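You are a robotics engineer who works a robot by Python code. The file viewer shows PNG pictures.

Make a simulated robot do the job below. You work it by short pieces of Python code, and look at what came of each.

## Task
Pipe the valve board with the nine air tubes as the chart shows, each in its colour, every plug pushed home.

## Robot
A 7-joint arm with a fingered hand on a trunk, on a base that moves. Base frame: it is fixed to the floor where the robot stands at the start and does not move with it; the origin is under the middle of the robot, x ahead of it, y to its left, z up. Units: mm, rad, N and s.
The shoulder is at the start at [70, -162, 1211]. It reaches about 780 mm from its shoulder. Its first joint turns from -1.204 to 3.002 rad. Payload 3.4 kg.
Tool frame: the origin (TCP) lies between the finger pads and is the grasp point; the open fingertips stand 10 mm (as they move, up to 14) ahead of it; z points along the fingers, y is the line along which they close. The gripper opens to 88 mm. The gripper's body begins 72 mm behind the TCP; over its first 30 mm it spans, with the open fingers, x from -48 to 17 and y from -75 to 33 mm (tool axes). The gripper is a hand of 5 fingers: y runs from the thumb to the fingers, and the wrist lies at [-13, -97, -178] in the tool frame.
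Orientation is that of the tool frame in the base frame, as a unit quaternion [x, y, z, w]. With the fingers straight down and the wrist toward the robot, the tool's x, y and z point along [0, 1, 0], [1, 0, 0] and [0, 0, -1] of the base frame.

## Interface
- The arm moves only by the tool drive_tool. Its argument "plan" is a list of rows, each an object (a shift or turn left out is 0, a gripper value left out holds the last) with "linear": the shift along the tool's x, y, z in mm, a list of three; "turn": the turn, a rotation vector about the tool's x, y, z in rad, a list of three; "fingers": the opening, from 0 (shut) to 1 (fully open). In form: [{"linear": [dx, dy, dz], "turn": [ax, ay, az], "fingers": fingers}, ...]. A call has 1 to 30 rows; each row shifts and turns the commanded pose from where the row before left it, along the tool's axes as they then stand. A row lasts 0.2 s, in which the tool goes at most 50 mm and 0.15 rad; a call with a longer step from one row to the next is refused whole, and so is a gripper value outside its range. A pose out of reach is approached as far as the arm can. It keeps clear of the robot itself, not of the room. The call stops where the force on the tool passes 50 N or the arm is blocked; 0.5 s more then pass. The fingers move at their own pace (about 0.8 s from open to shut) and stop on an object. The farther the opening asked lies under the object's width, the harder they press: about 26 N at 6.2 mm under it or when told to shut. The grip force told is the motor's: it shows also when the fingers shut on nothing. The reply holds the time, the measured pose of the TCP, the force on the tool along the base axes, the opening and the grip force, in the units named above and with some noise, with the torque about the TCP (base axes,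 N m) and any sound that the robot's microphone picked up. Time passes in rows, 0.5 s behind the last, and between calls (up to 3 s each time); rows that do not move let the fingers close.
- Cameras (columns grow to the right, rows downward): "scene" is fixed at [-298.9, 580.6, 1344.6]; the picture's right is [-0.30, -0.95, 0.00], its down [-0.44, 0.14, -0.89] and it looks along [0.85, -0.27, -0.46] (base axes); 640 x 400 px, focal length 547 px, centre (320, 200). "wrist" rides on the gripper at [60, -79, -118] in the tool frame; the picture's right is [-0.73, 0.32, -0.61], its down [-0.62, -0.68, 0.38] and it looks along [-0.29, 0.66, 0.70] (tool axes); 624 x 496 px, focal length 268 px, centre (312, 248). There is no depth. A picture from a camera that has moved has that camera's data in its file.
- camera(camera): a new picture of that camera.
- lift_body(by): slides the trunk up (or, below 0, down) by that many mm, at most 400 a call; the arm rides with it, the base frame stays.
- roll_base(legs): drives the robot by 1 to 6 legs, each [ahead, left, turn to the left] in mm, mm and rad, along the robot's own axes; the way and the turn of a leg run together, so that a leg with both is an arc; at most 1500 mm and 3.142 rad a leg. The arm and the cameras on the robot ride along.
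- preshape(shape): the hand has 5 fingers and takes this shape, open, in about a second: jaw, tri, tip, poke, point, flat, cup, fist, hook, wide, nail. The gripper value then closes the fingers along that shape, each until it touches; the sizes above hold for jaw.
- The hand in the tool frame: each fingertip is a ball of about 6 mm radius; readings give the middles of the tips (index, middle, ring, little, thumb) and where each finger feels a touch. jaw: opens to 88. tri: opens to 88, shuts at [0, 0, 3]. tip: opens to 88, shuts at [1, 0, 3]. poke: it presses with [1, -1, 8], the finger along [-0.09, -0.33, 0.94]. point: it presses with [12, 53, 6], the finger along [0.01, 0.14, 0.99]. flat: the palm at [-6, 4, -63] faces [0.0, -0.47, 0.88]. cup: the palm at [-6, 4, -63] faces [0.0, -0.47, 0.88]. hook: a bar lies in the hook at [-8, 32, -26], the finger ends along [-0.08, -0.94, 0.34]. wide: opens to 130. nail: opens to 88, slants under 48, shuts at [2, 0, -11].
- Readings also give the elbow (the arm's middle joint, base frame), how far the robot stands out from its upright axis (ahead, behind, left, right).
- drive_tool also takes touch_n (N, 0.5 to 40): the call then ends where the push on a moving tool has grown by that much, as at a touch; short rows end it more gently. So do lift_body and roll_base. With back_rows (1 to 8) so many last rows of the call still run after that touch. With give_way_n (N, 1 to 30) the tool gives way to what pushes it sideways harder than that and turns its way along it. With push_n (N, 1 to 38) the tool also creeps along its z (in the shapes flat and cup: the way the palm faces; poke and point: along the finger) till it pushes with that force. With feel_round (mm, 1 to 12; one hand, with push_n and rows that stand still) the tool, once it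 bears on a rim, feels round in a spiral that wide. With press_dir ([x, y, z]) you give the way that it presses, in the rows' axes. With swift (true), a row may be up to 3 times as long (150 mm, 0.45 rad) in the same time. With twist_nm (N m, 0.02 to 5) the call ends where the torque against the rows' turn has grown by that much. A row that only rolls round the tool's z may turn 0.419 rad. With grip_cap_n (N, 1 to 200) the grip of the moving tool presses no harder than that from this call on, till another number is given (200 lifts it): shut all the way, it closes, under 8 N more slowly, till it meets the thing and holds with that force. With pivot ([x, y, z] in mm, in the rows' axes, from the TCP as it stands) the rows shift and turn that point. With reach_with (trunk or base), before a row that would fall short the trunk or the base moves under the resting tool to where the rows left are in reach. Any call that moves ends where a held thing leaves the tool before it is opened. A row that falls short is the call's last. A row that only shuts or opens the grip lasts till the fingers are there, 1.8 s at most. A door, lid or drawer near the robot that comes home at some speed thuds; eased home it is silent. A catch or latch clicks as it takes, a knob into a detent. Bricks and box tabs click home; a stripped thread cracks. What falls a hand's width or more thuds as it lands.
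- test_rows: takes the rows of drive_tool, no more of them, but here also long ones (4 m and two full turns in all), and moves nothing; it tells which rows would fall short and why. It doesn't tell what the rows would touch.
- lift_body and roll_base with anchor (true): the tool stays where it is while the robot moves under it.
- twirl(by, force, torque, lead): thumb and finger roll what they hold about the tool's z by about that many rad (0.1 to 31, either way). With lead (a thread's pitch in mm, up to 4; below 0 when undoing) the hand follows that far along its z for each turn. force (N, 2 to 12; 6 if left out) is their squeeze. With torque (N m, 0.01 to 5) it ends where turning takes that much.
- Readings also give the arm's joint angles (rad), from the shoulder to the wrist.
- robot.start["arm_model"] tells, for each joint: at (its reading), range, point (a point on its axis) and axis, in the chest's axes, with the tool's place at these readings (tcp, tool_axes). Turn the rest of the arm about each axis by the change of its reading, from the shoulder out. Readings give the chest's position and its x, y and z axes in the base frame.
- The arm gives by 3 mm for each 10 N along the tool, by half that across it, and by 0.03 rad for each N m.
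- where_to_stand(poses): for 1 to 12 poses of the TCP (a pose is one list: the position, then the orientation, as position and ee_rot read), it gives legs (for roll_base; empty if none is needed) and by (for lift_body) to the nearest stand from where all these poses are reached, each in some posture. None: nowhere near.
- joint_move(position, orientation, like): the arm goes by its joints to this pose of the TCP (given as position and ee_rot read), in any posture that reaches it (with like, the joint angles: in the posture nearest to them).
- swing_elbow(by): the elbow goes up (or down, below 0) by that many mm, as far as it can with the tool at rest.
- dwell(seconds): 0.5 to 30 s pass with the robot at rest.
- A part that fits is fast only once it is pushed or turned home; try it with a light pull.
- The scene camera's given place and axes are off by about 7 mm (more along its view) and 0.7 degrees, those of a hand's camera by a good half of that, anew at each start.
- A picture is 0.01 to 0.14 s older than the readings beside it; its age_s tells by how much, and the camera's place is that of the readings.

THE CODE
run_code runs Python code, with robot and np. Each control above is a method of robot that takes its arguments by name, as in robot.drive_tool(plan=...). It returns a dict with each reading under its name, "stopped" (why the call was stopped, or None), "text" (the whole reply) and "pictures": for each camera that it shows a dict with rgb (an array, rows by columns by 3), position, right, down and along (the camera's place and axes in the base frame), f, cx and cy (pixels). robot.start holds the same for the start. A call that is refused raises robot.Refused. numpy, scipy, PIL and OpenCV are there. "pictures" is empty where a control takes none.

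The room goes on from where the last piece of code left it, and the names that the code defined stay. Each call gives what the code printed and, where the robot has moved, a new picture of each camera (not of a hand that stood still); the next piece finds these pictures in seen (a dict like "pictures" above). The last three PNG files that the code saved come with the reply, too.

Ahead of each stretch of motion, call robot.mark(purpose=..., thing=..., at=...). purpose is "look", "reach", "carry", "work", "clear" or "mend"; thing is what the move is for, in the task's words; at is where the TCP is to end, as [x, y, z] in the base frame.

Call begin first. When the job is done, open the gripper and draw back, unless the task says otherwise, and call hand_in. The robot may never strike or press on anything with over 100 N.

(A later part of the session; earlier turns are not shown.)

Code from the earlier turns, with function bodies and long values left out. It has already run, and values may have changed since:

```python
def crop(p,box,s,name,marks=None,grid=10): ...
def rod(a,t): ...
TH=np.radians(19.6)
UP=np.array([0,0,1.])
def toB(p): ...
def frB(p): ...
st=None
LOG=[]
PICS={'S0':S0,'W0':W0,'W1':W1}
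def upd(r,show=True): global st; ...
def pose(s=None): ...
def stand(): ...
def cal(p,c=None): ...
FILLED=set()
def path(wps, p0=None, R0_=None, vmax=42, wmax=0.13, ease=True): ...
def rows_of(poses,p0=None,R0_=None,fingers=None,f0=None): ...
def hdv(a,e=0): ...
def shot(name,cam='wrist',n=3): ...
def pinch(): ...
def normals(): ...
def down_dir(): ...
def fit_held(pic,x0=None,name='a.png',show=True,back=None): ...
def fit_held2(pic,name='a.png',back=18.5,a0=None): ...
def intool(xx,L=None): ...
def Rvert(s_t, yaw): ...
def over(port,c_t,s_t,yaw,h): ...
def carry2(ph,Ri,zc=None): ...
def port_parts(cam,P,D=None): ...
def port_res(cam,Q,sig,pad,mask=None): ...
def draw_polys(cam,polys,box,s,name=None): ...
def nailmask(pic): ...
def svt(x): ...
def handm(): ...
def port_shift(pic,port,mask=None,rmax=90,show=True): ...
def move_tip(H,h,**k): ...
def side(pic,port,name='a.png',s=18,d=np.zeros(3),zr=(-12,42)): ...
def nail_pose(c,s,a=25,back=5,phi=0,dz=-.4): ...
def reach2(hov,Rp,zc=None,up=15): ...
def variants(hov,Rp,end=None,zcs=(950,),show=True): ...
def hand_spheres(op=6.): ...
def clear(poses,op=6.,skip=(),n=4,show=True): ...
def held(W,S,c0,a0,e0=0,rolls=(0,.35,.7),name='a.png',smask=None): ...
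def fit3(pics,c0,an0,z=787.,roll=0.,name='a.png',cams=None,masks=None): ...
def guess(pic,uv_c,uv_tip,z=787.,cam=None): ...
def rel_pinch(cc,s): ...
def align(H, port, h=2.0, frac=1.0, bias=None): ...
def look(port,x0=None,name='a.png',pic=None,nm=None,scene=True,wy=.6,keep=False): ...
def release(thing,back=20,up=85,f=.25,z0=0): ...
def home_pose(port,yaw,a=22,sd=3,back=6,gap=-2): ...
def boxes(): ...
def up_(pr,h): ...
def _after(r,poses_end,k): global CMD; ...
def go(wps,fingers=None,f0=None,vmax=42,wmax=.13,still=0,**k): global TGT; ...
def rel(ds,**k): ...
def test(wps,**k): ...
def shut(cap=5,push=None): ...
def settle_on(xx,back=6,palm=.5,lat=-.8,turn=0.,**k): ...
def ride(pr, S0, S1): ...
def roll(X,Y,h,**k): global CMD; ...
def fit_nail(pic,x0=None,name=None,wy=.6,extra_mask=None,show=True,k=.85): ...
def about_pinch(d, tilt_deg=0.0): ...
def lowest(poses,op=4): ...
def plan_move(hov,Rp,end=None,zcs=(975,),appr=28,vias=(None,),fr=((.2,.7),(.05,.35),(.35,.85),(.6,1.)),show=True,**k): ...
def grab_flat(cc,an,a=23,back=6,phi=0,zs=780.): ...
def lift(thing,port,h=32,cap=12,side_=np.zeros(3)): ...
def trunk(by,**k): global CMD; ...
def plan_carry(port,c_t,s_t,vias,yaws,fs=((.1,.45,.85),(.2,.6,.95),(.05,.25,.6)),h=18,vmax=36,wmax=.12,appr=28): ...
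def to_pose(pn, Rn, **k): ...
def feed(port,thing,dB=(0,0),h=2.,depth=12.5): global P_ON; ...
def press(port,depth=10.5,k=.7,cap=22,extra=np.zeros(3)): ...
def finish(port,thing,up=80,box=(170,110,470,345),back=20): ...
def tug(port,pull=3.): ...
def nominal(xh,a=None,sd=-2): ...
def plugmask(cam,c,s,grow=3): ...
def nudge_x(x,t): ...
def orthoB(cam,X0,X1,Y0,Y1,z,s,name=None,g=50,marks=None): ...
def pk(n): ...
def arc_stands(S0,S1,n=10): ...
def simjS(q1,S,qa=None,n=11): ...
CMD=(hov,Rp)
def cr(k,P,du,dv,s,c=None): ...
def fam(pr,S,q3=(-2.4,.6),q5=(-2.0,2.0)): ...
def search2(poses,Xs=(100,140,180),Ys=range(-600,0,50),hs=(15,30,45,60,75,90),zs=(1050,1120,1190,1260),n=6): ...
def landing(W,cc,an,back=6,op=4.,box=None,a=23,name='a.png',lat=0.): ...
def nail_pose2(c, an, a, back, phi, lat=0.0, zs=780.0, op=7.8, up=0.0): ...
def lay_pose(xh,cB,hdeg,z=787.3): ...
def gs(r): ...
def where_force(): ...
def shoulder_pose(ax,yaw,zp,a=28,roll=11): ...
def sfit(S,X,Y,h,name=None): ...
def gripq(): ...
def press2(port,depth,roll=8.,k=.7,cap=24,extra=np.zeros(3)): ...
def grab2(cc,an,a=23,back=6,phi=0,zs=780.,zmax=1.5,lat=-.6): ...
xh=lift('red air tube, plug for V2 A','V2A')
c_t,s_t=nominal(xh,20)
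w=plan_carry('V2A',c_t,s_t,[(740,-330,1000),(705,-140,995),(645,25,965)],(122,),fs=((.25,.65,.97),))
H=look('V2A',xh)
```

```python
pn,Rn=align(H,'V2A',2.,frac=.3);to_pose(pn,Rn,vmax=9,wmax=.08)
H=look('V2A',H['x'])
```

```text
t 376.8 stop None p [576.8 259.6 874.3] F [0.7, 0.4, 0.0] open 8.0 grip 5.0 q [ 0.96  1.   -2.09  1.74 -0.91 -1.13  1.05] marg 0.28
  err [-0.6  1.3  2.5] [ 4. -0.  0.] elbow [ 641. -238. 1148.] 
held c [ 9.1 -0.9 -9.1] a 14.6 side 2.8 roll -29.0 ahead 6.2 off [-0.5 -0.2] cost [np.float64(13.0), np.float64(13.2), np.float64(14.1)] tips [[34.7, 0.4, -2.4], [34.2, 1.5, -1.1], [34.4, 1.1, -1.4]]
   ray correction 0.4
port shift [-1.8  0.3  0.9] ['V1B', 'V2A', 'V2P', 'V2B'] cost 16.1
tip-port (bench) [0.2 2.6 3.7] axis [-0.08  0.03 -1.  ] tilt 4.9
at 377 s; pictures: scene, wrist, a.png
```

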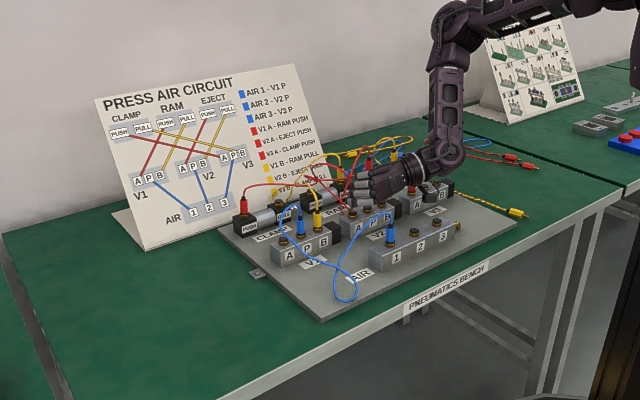

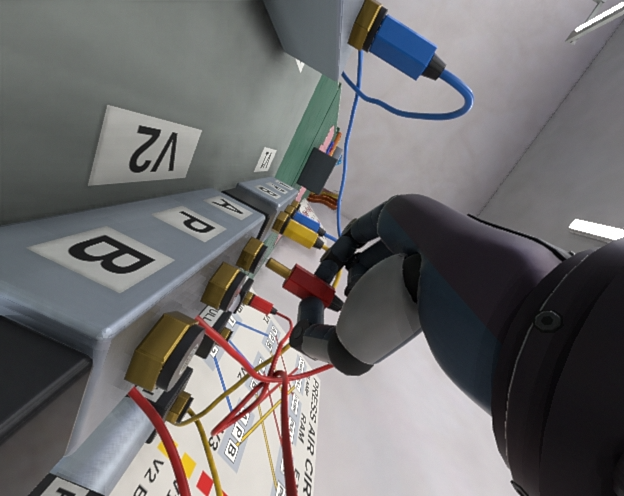

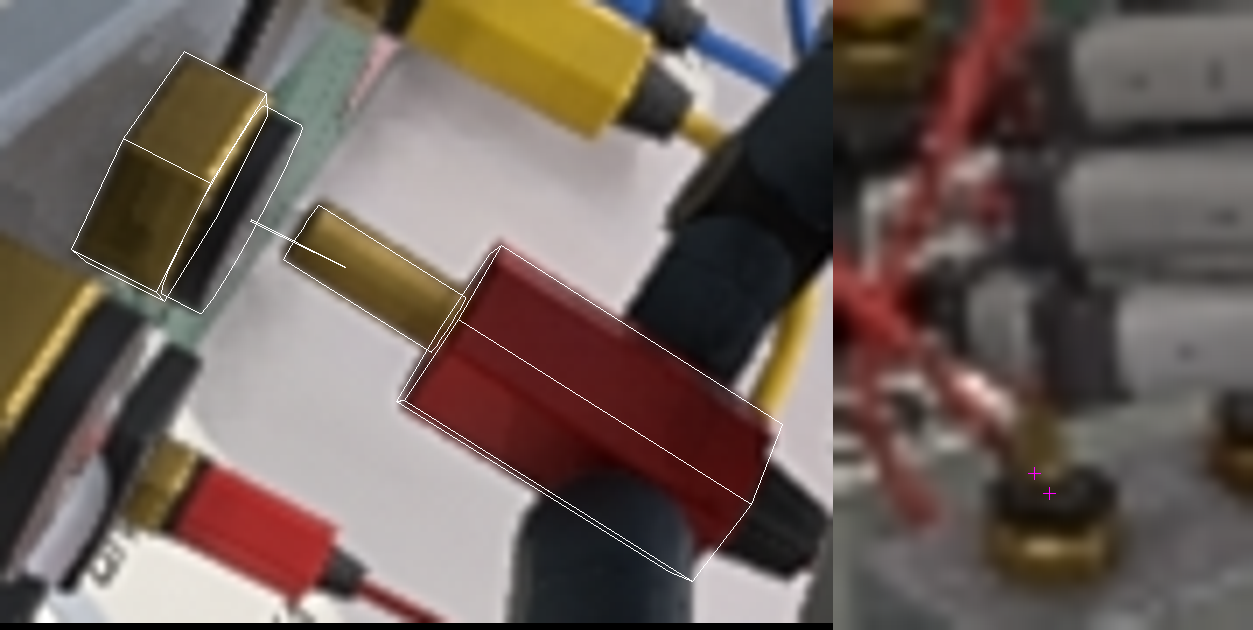

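```python
def feed2(port,thing,dB,h,up=(0,0),depth=12.5):
    global P_ON
    robot.mark(purpose='work',thing=thing,at=(pose()[0]-[0,0,18]).tolist())
    d=frB(np.array([dB[0],dB[1],0.]));u=frB(np.array([up[0],up[1],0.]));P_ON=pose()[0]+d+u
    zs=[max(.6,h-1.2)]+list(np.linspace(h+1.5,h+depth,5));fs=[0,0,.45,.9,1,1]
    r=rel([d+u*f_+[0,0,-z_] for z_,f_ in zip(zs,fs)],touch_n=8.5);normals();print('  drift',(pose()[0]-P_ON).round(1))
    W=shot('W%d'%len(LOG));return side(W,port,'a.png',12)
im=feed2('V2A','red air tube, plug into V2 A',(.3,-1.4),3.7,up=(-2.6,0.))
```

```text
t 378.4 stop None p [575.2 257.6 859.6] F [0.5, 0.7, 7.5] open 8.1 grip 12.0 q [ 0.92  0.96 -2.08  1.68 -0.93 -1.14  1.08] marg 0.27
  moved [ -1.6  -2.  -14.7] asked [ -1.7  -2.1 -16.2]  [3.3, 9.2, -10.2] [1.0, -12.1, -12.6] 
   index centre [  3.3   9.2 -10.2] z 859.7 touch-centre (tool) [-0.4 -3.2 -0.6] elev 9.0
   thumb centre [  1.  -12.1 -12.6] z 862.2 touch-centre (tool) [-0.1  3.5  1.4] elev -4.0
  drift [  0.1   0.1 -14.7]
at 378 s; pictures: scene, wrist, a.png
```

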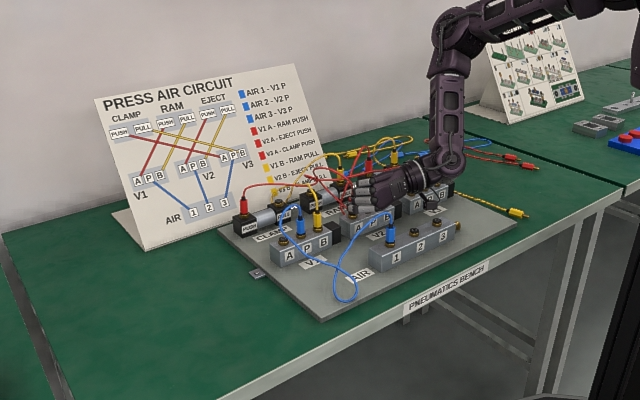

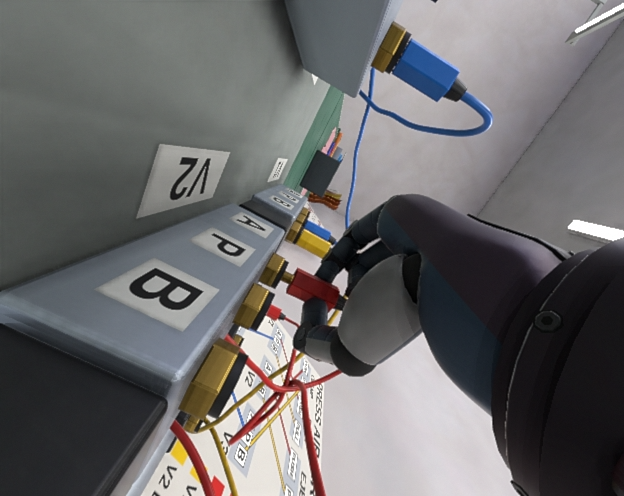

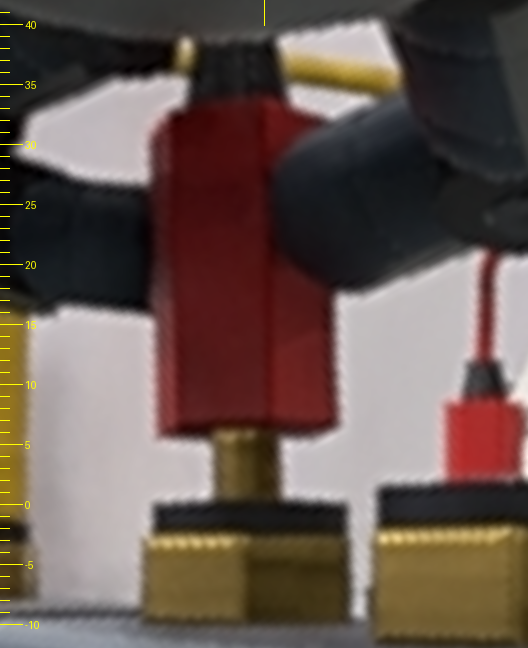

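```python
def press2(port,depth,roll=8.,k=.7,cap=24,extra=np.zeros(3),pitch=0.):
    c,Rc=CMD;d=(P_ON-pose()[0])*k+extra;d[2]=0
    t=np.array(st['fingertips']);m=t[0]*.75+t[4]*.25;kx=np.cross(Rc[:,1],UP);kx/=np.linalg.norm(kx);yv=np.cross(UP,kx)
    sg=1 if (rod(kx,.1)@Rc)[2,1]>Rc[2,1] else -1;sp=1 if (rod(yv,.1)@Rc)[2,2]<Rc[2,2] else -1
    P=[]
    for a_,u in((.5,.2),(.9,.45),(1,.72),(1,1)):
        Rn=rod(kx,sg*np.radians(roll)*min(1,u*1.3))@rod(yv,sp*np.radians(pitch)*min(1,u*2.5))@Rc;P.append((c+Rc@m-Rn@m+d*a_+[0,0,-depth*u],Rn))
    clear([(P[-1][0]+[0,0,5],P[-1][1])],op=0,skip=(port,),n=3)
    r=upd(robot.drive_tool(plan=rows_of(P,c,Rc,fingers=0),grip_cap_n=cap));_after(r,P[-1],{});print('  heard',st.get('heard'));normals()
    W=shot('W%d'%len(LOG));return side(W,port,'a.png',12)
im=press2('V2A',5.8+(20-7.5)*.42,roll=7,pitch=3)
```

```text
clearance [(4.4, 'V2P', 'tIP', 0), (7.1, 'board', 'cam', 0), (12.5, 'AIR', 'cam', 0)]
t 379.5 stop None p [575.1 257.7 852.1] F [2.5, -0.7, 16.1] open 7.2 grip 23.9 q [ 0.88  0.96 -2.05  1.62 -1.02 -1.13  1.27] marg 0.28
  heard snap
   index centre [  3.    7.8 -10.8] z 854.1 touch-centre (tool) [-0.8 -1.6 -0.2] elev 19.0
   thumb centre [ -0.9 -10.8 -12.8] z 855.8 touch-centre (tool) [0.9 1.9 1.5] elev -25.0
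at 379 s; pictures: scene, wrist, a.png
```

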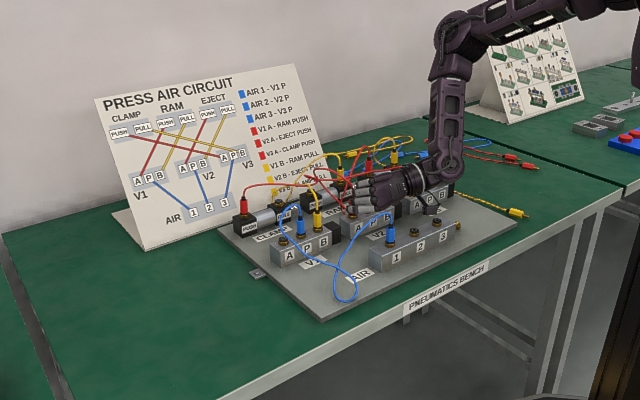

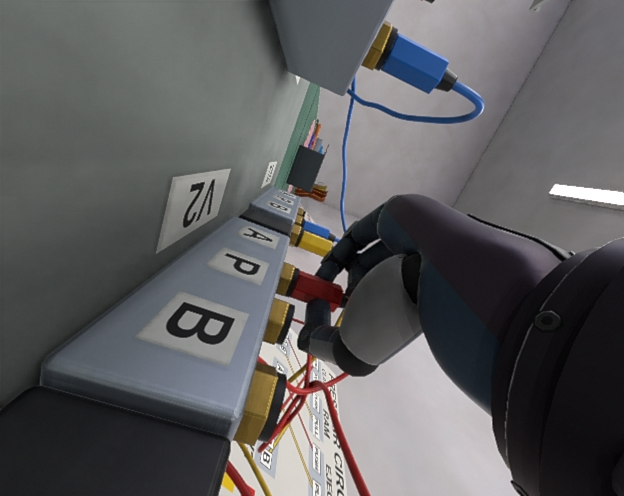

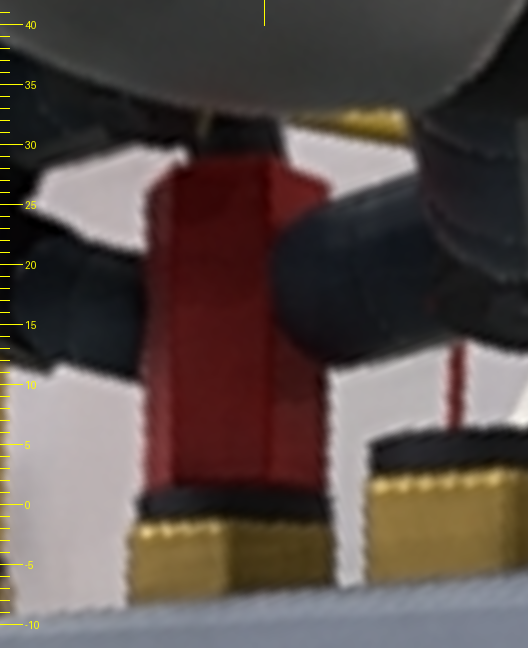

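```python
W,S=finish('V2A','red air tube, plug in V2 A',up=90,box=(230,110,500,300),back=15)
```

```text
t 380.3 stop None p [575.5 257.7 854.1] F [1.4, -0.2, 1.8] open 6.4 grip 23.4 q [ 0.89  0.97 -2.05  1.65 -1.02 -1.13  1.26] marg 0.29
  moved [0.4 0.  2. ] asked [ 0.6 -0.2  9. ]  [3.0, 7.8, -10.8] [1.0, -11.2, -12.4] 
t 380.7 stop None p [576.  257.6 853.6] F [0.6, 0.1, -5.0] open 6.1 grip 23.7 q [ 0.89  0.98 -2.05  1.65 -1.01 -1.12  1.25] marg 0.29
  moved [ 0.5 -0.1 -0.5] asked [0.  0.  2.4]  [3.0, 7.8, -10.8] [1.8, -11.8, -12.3] 
t 382.6 stop None p [566.1 238.3 946.8] F [0.2, -0.3, -0.9] open 22.0 grip 0.1 q [ 1.02  1.19 -2.02  2.05 -0.9  -1.11  1.  ] marg 0.31
  moved [ -9.9 -19.3  93.2] asked [-10.5 -14.6  90. ]  [1.5, 17.1, -10.4] [0.1, -17.4, -10.9] 
None None
at 383 s; pictures: scene, wrist, a.png, b.png
```

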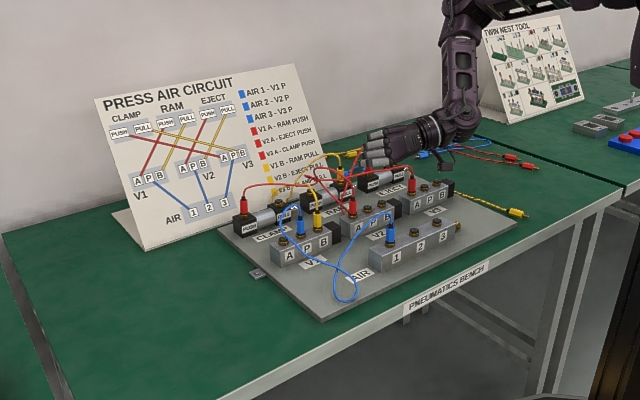

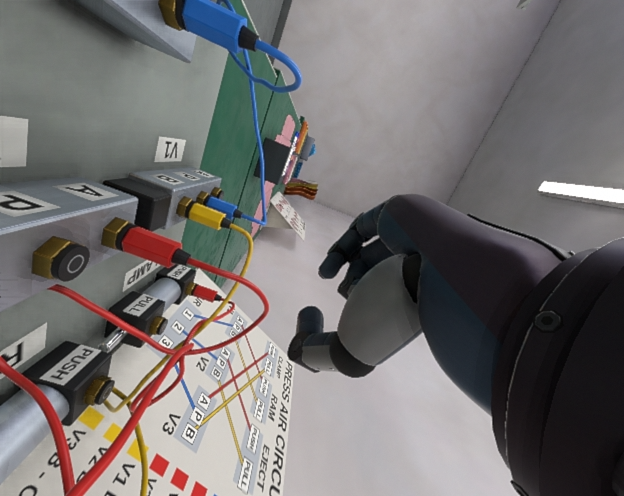

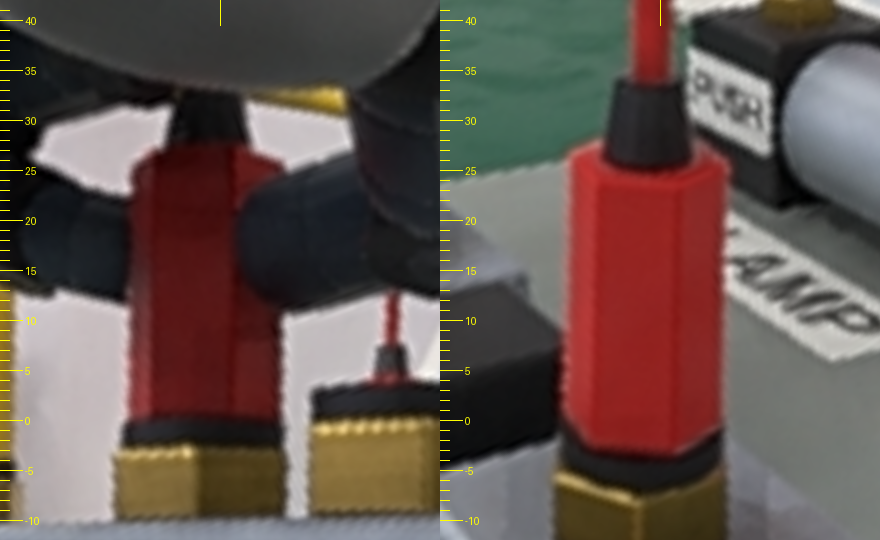

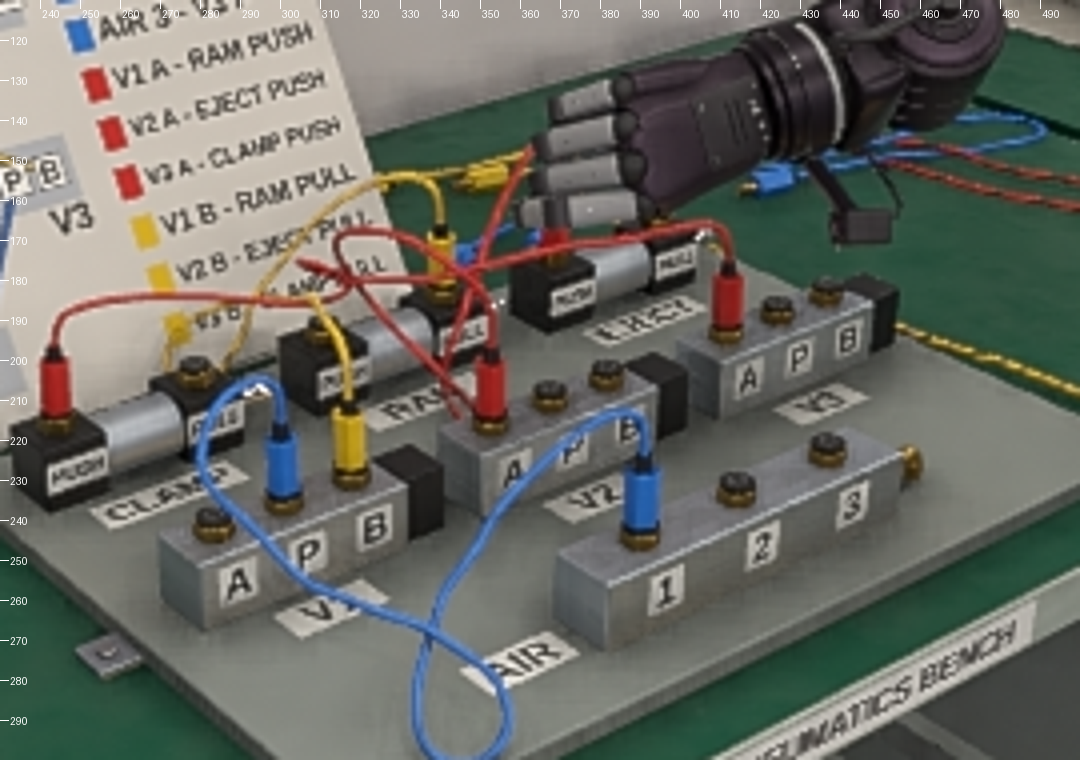

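```python
ks=[k for k,v in PICS.items() if k[0]=='W' and 'reply' in v and 355<v['reply'].get('time',0)<358];print(ks)
Wb=PICS[ks[-1]]
orthoB(cal(Wb),780,1020,-320,-80,785,3.5,'a.png',g=20)
c3,a3=fit3([Wb],frB(np.array([845,-186,787.])),np.radians(110)+TH,name=None);print(toB(c3).round(1),np.degrees(a3-TH))
c4,a4=fit3([Wb],frB(np.array([856,-125,787.])),np.radians(108)+TH,name='b.png');print(toB(c4).round(1),np.degrees(a4-TH))
for c_,a_ in((c3,a3),(c4,a4)):
    pr=nail_pose(c_,hdv(a_),23,6);clear([pr],op=7.8,skip=('table',));print(fam(pr,stand()))
g,Rp=nail_pose(c3,hdv(a3),23,6)
w=plan_move(g+[0,0,28],Rp,[(g,Rp)],zcs=(965,),appr=70,fr=((.2,.8),(.05,.5),(.35,.9),(.6,1.)))
```

```text
['W192']
lying [855.9 105.4] heading 132.0 cost 16.4
[ 841.6 -187.8  787. ] 112.43921310357572
lying [842.9 168.2] heading 131.8 cost 43.6
[ 850.5 -124.2  787. ] 112.22339853762823
  clearance [(1.8, 'board', 'tIP', 0), (12.9, 'EJpullboot', 'cam', 0), (26.9, 'EJpull', 'cam', 0), (33.8, 'EJ', 'tIP', 0)]
(np.float64(0.4698393300277012), array([ 0.68,  1.19, -2.08,  0.82, -1.72, -0.46, -1.8 ]))
  clearance [(10.5, 'board', 'tIP', 0), (25.5, 'EJpushboot', 'cam', 0), (26.8, 'EJpullboot', 'cam', 0), (34.7, 'EJpull', 'cuff', 0)]
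(np.float64(0.3652570157428917), array([ 0.79,  1.08, -2.12,  0.72, -1.83, -0.35, -1.66]))
965 None 0.2 0.8 20 every row is in reach
  clearance [(22.6, 'board', 'tIP', 19), (28.0, 'table', 'ttip', 19), (37.3, 'EJ', 'tIP', 19), (38.2, 'EJpullboot', 'cam', 19)]
   lowest over board [901. 911. 922. 934. 943. 951. 952. 953. 954. 956. 957. 959. 962. 964. 943. 919. 897. 973. 935. 917.]
at 383 s; pictures: scene, wrist, a.png, b.png
```

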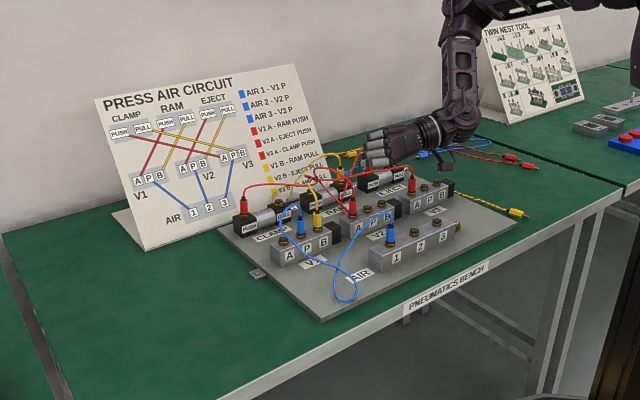

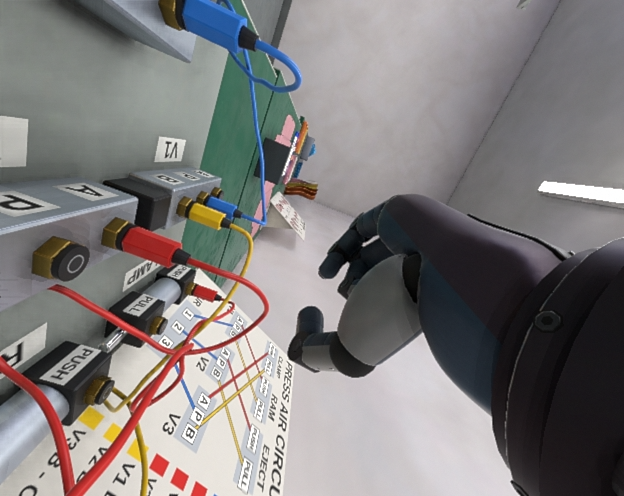

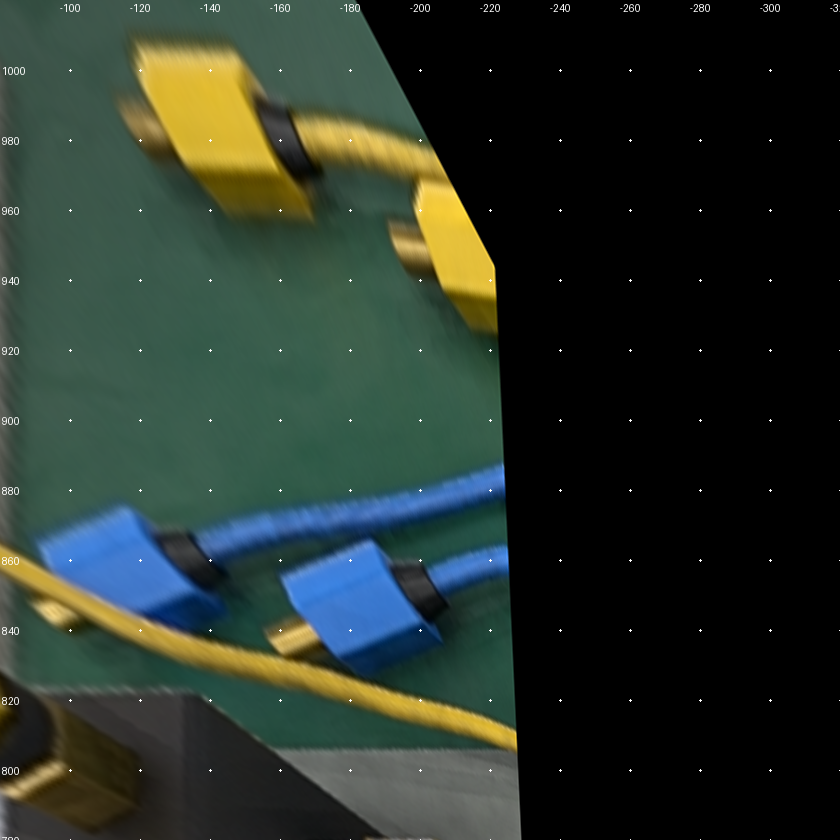

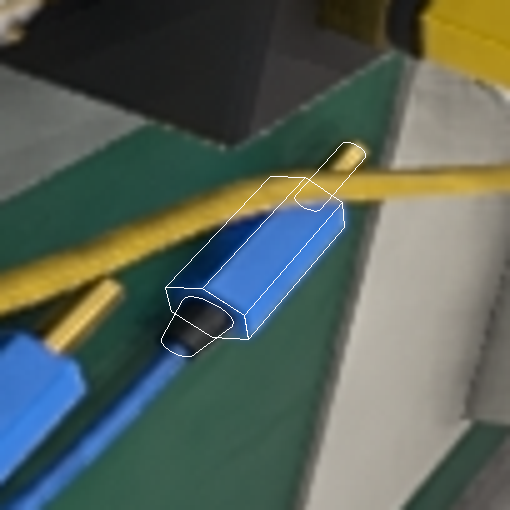

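```python
g,Rp=nail_pose(c4,hdv(a4),23,6)
w=plan_move(g+[0,0,28],Rp,[(g,Rp)],zcs=(965,),appr=75,fr=((.2,.8),(.05,.5),(.35,.9),(.6,1.)))
if w and clear(path(w,*CMD),op=7,show=False)>12:
    robot.mark(purpose='reach',thing='blue air tube, plug for V2 P',at=g.tolist())
    go(w,fingers=.26)
    W=shot('W%d'%len(LOG));cc,an=fit3([W],c4,a4,name='b.png');print(toB(cc).round(1),np.degrees(an-TH));landing(W,cc,an,op=7.8)
    clear([nail_pose(cc,hdv(an),23,6)],op=7.8,skip=('table',))
```

```text
965 None 0.2 0.8 20 every row is in reach
  clearance [(27.4, 'board', 'tIP', 19), (28.0, 'table', 'ttip', 19), (30.1, 'chart', 'iPIP', 16), (43.2, 'EJpull', 'thenar', 19)]
   lowest over board [901. 910. 921. 933. 942. 951. 952. 953. 954. 955. 957. 959. 961. 964. 946. 921. 983. 972. 932. 915.]
t 387.1 stop None p [846.7 168.3 803. ] F [-0.6, -0.1, 0.4] open 22.8 grip 0.1 q [ 0.26  1.21 -1.    0.95 -0.43  0.09  2.65] marg 0.36
  err [ 0.9  2.  -0.8] [ 3. -1. -1.] elbow [ 636. -342. 1145.] 
lying [844.9 170.3] heading 132.6 cost 20.1
[ 853. -123.  787.] 113.03143920283034
  clearance [(13.4, 'board', 'tIP', 0), (26.5, 'EJpushboot', 'cam', 0), (27.9, 'EJpullboot', 'cam', 0), (35.4, 'EJpush', 'cam', 0)]
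at 387 s; pictures: scene, wrist, b.png, a.png
```

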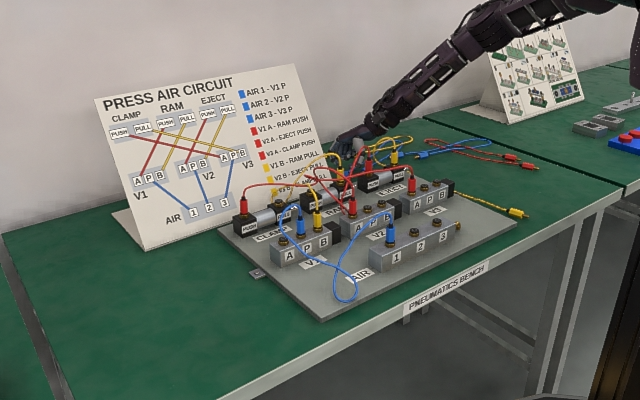

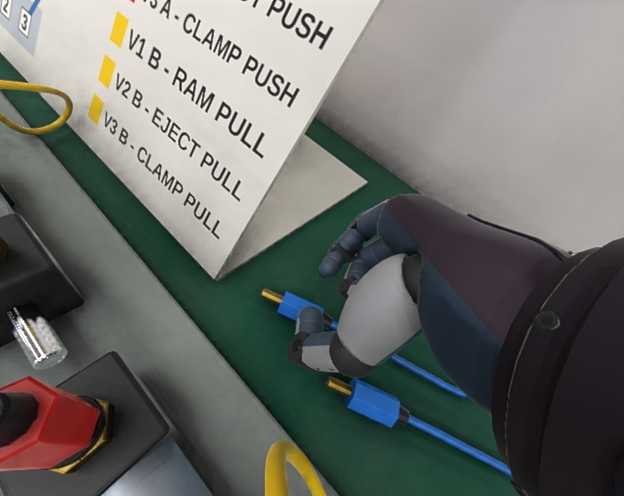

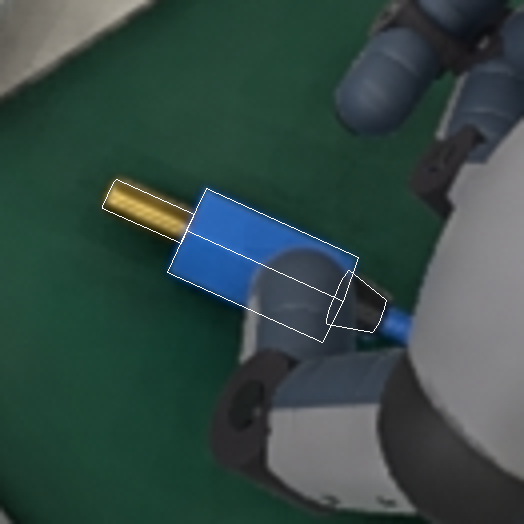

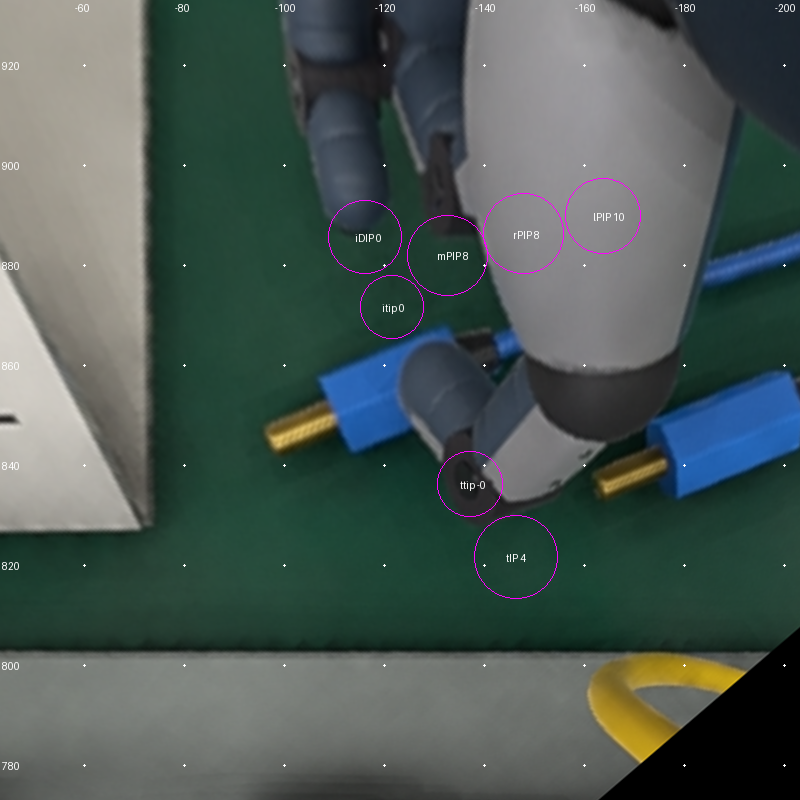

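```python
ok=grab2(cc,an,a=23)
p,R=pose();print(toB(p).round(1))
if ok or (st['grip_force']>4 and pinch()[2]<788.2 and st['opening']>9): xh=lift('blue air tube, plug for V2 P','V2P')
```

```text
t 388.4 stop None p [847.2 169.9 777. ] F [-0.5, 0.4, 0.5] open 22.8 grip 0.0 q [ 0.26  1.08 -0.9   0.76 -0.44  0.18  2.53] marg 0.47
  err [-0.2  1.9  0.2] [ 2. -4. -2.] elbow [ 623. -329. 1114.] 
pinch along -5.0 lat 1.9 up 0.7 tips z [np.float64(788.4), np.float64(787.0)]
t 389.1 stop None p [846.7 168.1 774.7] F [0.8, 1.1, 1.8] open 23.4 grip 0.0 q [ 0.25  1.08 -0.88  0.75 -0.44  0.19  2.52] marg 0.48
pinch along -5.3 lat 0.5 up -0.7 tips z [np.float64(786.1), np.float64(786.4)]
[None, None, None, None, [-1.6, -18.3, -5.1]]
t 390.0 stop None p [846.7 168.2 774.2] F [0.9, -0.5, 1.1] open 14.5 grip 4.6 q [ 0.25  1.08 -0.88  0.75 -0.44  0.19  2.52] marg 0.48
   [1.9, 11.3, -11.1] [2.6, -14.8, -12.6]
   index centre [  1.9  11.3 -11.1] z 785.2 touch-centre (tool) [-1.3 -2.2  1.2] elev -35.0
   thumb centre [  2.6 -14.8 -12.6] z 786.8 touch-centre (tool) [-1.6  3.3  4.1] elev -53.0
   others [[-9.1, 1.1, -21.0], None, None]
sum of normals -87.89812433903819
[ 854.1 -125.6  774.2]
t 391.5 stop None p [846.  168.4 804.5] F [-0.2, -0.3, 0.7] open 9.9 grip 5.6 q [ 0.27  1.22 -1.01  0.96 -0.42  0.09  2.63] marg 0.37
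  moved [-0.7  0.2 30.3] asked [ 0.  0. 32.]  [2.9, 10.2, -10.0] [2.9, -12.1, -12.3] 
   index centre [  2.9  10.2 -10. ] z 814.9 touch-centre (tool) [-0.2 -3.7 -1.8] elev 22.0
   thumb centre [  2.9 -12.1 -12.3] z 816.9 touch-centre (tool) [-0.5  3.   2.4] elev -38.0
held c [ 8.5 -0.6 -9.4] a 18.0 side -2.9 roll 16.0 ahead 5.9 off [-0.3  0.1] cost [np.float64(9.1), np.float64(9.1), np.float64(9.2), np.float64(9.2)] tips [[33.7, -2.0, -1.2], [33.7, -2.0, -1.2], [33.6, -2.0, -1.2]]
   ray correction 0.7
at 391 s; pictures: scene, wrist, a.png
```

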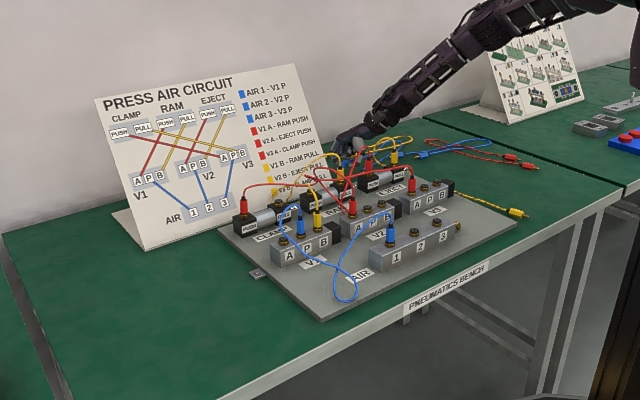

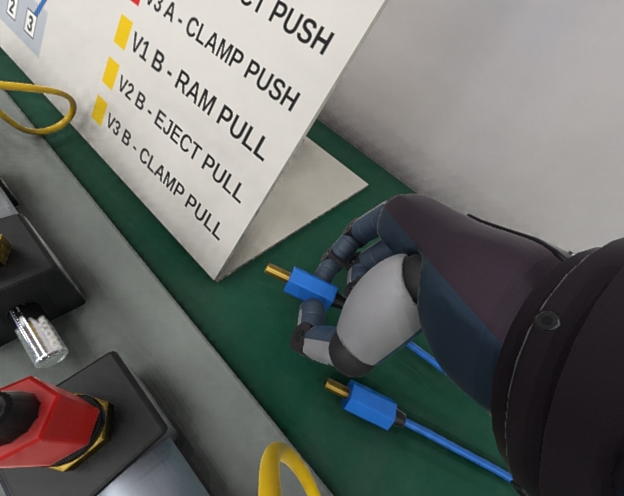

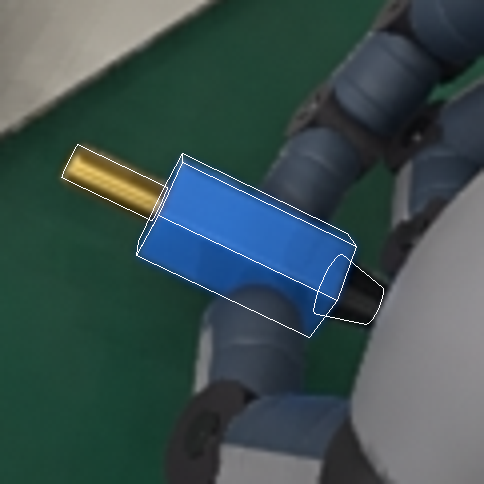

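```python
F0=set(FILLED)
FILLED.update({'V3P','AIR3','V3B','CLpull'})
for port,yaws in(('V2P',(116,122,128,134)),('AIR2',(80,90,100,110)),('V2B',(110,116,122,128))):
    for yaw in yaws: print(port,yaw,end='');clear([home_pose(port,yaw,a=19,gap=0)],op=0,skip=(port,),n=3)
    FILLED.add(port)
FILLED.clear();FILLED.update(F0)
for yaw in(116,122,128): print('V3P',yaw,end='');clear([home_pose('V3P',yaw,a=19,gap=0)],op=0,skip=('V3P',),n=3)
```

```text
V2P 116  clearance [(1.0, 'V2A', 'iDIP', 0), (7.1, 'V2Aboot', 'iDIP', 0), (15.0, 'V2B', 'tIP', 0)]
V2P 122  clearance [(3.2, 'V2A', 'iDIP', 0), (9.5, 'V2Aboot', 'iDIP', 0), (15.2, 'V2B', 'tIP', 0)]
V2P 128  clearance [(5.7, 'V2A', 'iDIP', 0), (8.7, 'V3', 'cam', 0), (12.0, 'V2Aboot', 'iDIP', 0)]
V2P 134  clearance [(-4.6, 'V3', 'cam', 0), (-0.3, 'V3P', 'cam', 0), (5.0, 'V3A', 'cam', 0)]
AIR2 80  clearance [(2.2, 'AIR1', 'iPIP', 0), (7.8, 'AIR1boot', 'iPIP', 0), (14.8, 'AIR3', 'tIP', 0)]
AIR2 90  clearance [(7.3, 'AIR1', 'iPIP', 0), (13.3, 'AIR3', 'tIP', 0), (13.6, 'AIR1boot', 'iPIP', 0)]
AIR2 100  clearance [(6.8, 'AIR3', 'tMP', 0), (11.8, 'AIR3boot', 'tMP', 0), (14.3, 'AIR1', 'iPIP', 0)]
AIR2 110  clearance [(1.3, 'AIR3', 'tMP', 0), (5.2, 'AIR3boot', 'tMP', 0), (19.9, 'AIR', 'iDIP', 0)]
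V2B 110  clearance [(-0.8, 'V2P', 'iDIP', 0), (4.9, 'V2Pboot', 'iDIP', 0), (18.1, 'V3A', 'tbase', 0)]
V2B 116  clearance [(1.0, 'V2P', 'iDIP', 0), (7.1, 'V2Pboot', 'iDIP', 0), (12.8, 'V3A', 'tbase', 0)]
V2B 122  clearance [(3.2, 'V2P', 'iDIP', 0), (8.2, 'V3A', 'tbase', 0), (9.5, 'V2Pboot', 'iDIP', 0)]
V2B 128  clearance [(3.5, 'V3Aboot', 'thenar', 0), (5.2, 'V3A', 'tbase', 0), (5.7, 'V2P', 'iDIP', 0)]
V3P 116  clearance [(1.0, 'V3A', 'iDIP', 0), (7.1, 'V3Aboot', 'iDIP', 0), (15.0, 'V3B', 'tIP', 0)]
V3P 122  clearance [(3.2, 'V3A', 'iDIP', 0), (9.5, 'V3Aboot', 'iDIP', 0), (15.2, 'V3B', 'tIP', 0)]
V3P 128  clearance [(5.7, 'V3A', 'iDIP', 0), (12.0, 'V3Aboot', 'iDIP', 0), (15.8, 'V3B', 'tIP', 0)]
at 391 s; pictures: none, as the robot has not moved
```

```python
c_t,s_t=nominal(xh,19)
robot.mark(purpose='carry',thing='blue air tube, plug for V3 P',at=over('V3P',c_t,s_t,128,18)[0].tolist())
w=plan_carry('V3P',c_t,s_t,[(860,-160,930),(800,-245,970),(670,-205,960)],(128,124),fs=((.08,.45,.9),(.05,.3,.8),(.15,.6,.97)))
if w:
    go(w,vmax=36,wmax=.12);normals()
    H=look('V3P',xh)
    crop(PICS['S%d'%len(LOG)],(310,100,540,250),5,'b.png')
```

```text
128 (0.08, 0.45, 0.9) 25 every row is in reach
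  clearance [(13.0, 'V3Aboot', 'iDIP', 23), (20.9, 'V3A', 'iDIP', 23), (42.8, 'chart', 'iPIP', 0), (44.6, 'V3P', 'ttip', 23)]
   lowest over board [ 934.  966.  996. 1026. 1029. 1025.  977.  966.  953. 1020. 1013.  976.  974.  962.  961.  959.  958.  957.  953.  953.  939.  921.  898.  882.]
  clearance [(5.3, 'V3A', 'iDIP', 0), (11.6, 'V3Aboot', 'iDIP', 0), (11.8, 'V3B', 'tIP', 0), (20.0, 'V3', 'ttip', 0)]
t 398.0 stop None p [642.5  70.7 886.1] F [-0.5, -0.8, 0.7] open 9.2 grip 5.5 q [-0.07  1.42 -1.36  1.92  1.59  1.15 -1.85] marg 0.27
  err [-0.2 -1.2 -0.7] [-2.  2.  1.] elbow [ 637. -399. 1192.] 
   index centre [  3.1   9.7 -10.8] z 887.1 touch-centre (tool) [-0.2 -3.   0.4] elev -1.0
   thumb centre [  2.5 -13.9 -12.1] z 887.2 touch-centre (tool) [-0.3  5.3  1.3] elev 0.0
held c [ 8.2 -0.2 -9.4] a 18.0 side 4.0 roll 16.0 ahead 5.9 off [-1.2 -0.3] cost [np.float64(13.4), np.float64(26.3), np.float64(26.6)] tips [[33.3, 1.7, -1.2], [36.8, -4.8, -8.0], [37.0, -5.9, -8.3]]
   ray correction -0.0
port shift [-1.9  0.1 -0.9] ['V3A', 'V3P', 'V3B'] cost 14.8
tip-port (bench) [-1.2  0.9 18.6] axis [-0.08  0.07 -0.99] tilt 6.2
at 398 s; pictures: scene, wrist, a.png, b.png
```

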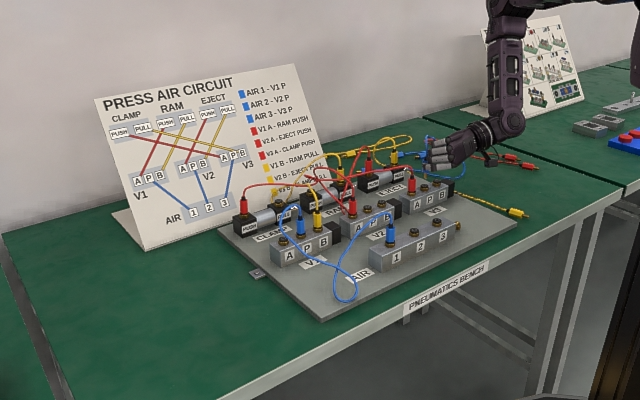

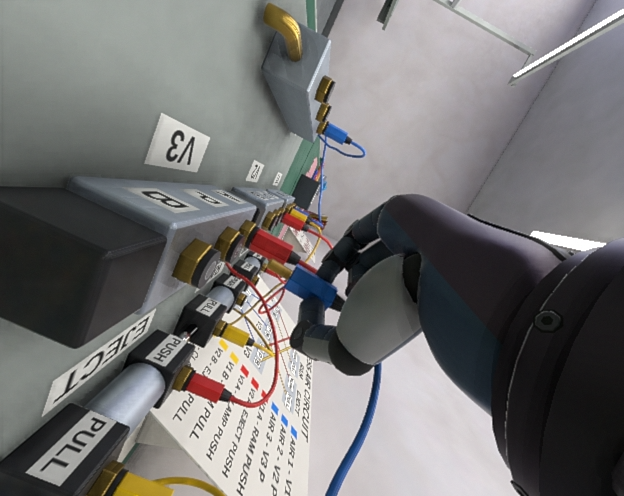

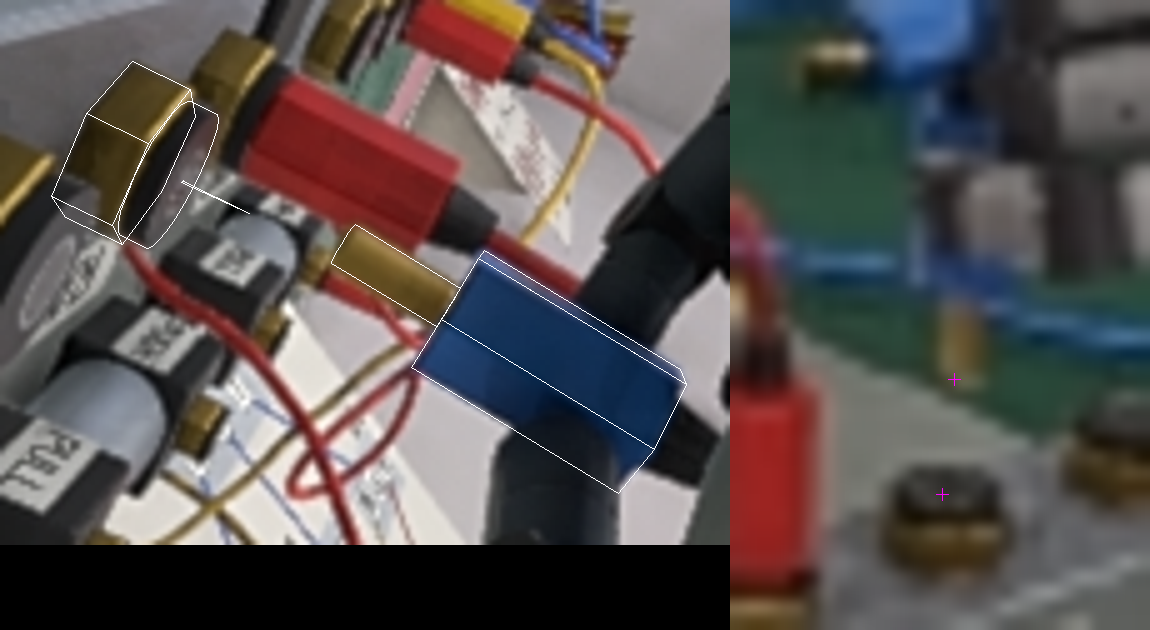

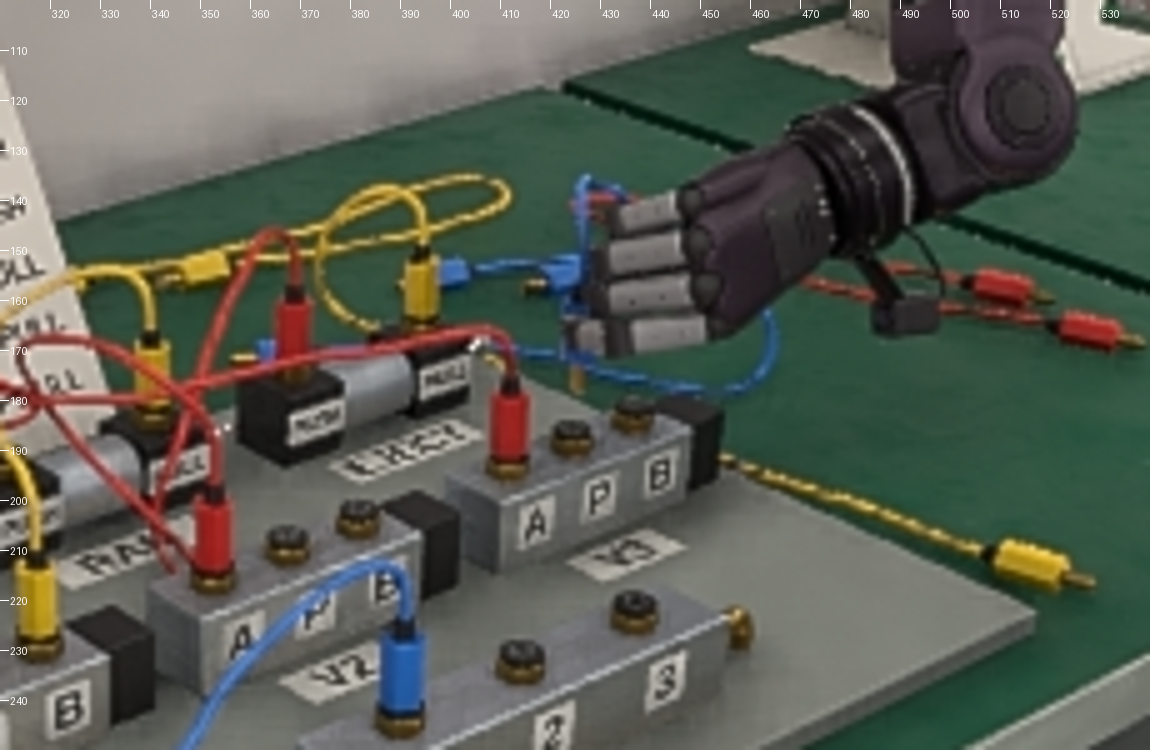

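```python
x=nudge_x(H['x'],-.4);H=look('V3P',x,keep=True,pic=H['W'],name=None)
pn,Rn=align(H,'V3P',2.,frac=.6);clear([(pn-[0,0,15],Rn)],op=0,skip=('V3P',));to_pose(pn,Rn,vmax=9,wmax=.08)
H=look('V3P',x,keep=True)
```

```text
port shift [-1.9  0.1 -0.9] ['V3A', 'V3P', 'V3B'] cost 14.8
tip-port (bench) [-1.3  0.6 18.5] axis [-0.08  0.07 -0.99] tilt 6.2
  clearance [(6.0, 'V3A', 'iDIP', 0), (12.4, 'V3Aboot', 'iDIP', 0), (15.2, 'V3B', 'tIP', 0), (20.8, 'V3', 'iDIP', 0)]
t 399.8 stop None p [643.3  71.9 871.1] F [-0.8, -0.4, 0.9] open 9.3 grip 5.6 q [-0.06  1.38 -1.36  1.88  1.62  1.12 -1.91] marg 0.29
  err [1.2 0.2 1. ] [3. 6. 0.] elbow [ 633. -394. 1182.] 
port shift [-0.7  0.6  0.3] ['V3A', 'V3P', 'V3B'] cost 18.3
tip-port (bench) [ 0.  -0.2  2.1] axis [-0.04  0.03 -1.  ] tilt 2.8
at 400 s; pictures: scene, wrist, a.png
```

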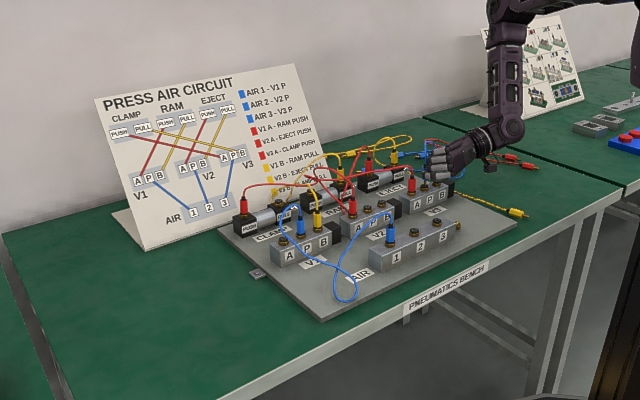

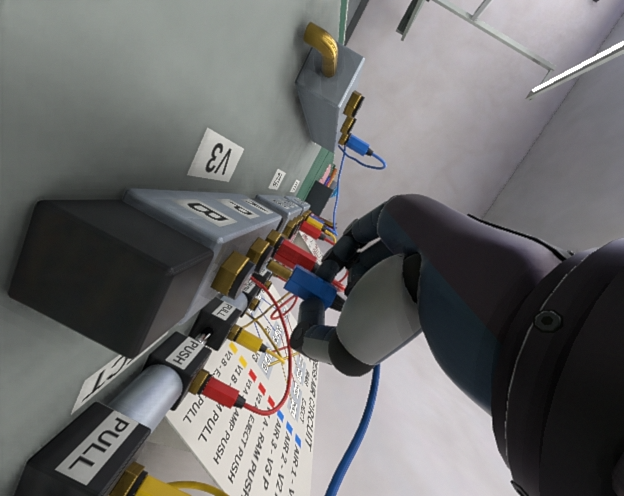

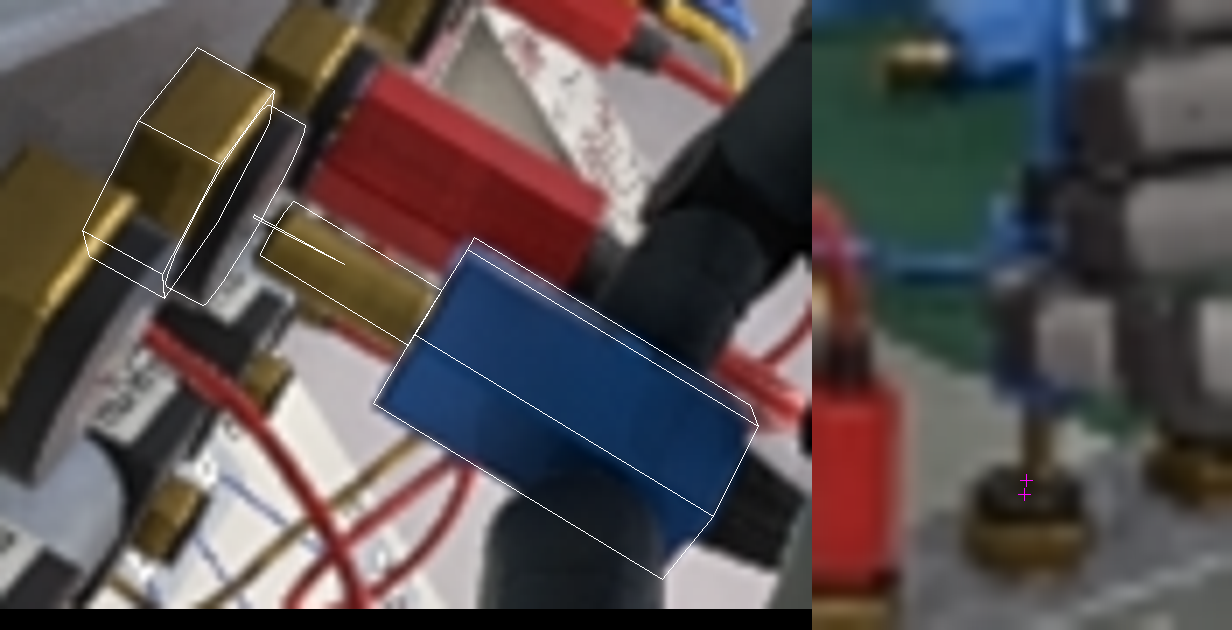

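```python
im=feed2('V3P','blue air tube, plug into V3 P',(.1,1.1),2.1,up=(-1.,.6))
```

```text
t 401.5 stop None p [640.9  73.1 860.3] F [0.4, -0.6, 7.7] open 9.3 grip 11.5 q [-0.06  1.34 -1.36  1.83  1.61  1.11 -1.9 ] marg 0.3
  moved [ -2.4   1.2 -10.8] asked [ -1.4   1.3 -14.6]  [2.6, 9.2, -10.9] [2.5, -11.9, -11.1] 
   index centre [  2.6   9.2 -10.9] z 861.1 touch-centre (tool) [ 1.2 -3.1 -1. ] elev -13.0
   thumb centre [  2.5 -11.9 -11.1] z 861.7 touch-centre (tool) [-1.   2.3  0.6] elev 16.0
  drift [ -1.   -0.1 -10.8]
at 402 s; pictures: scene, wrist, a.png
```

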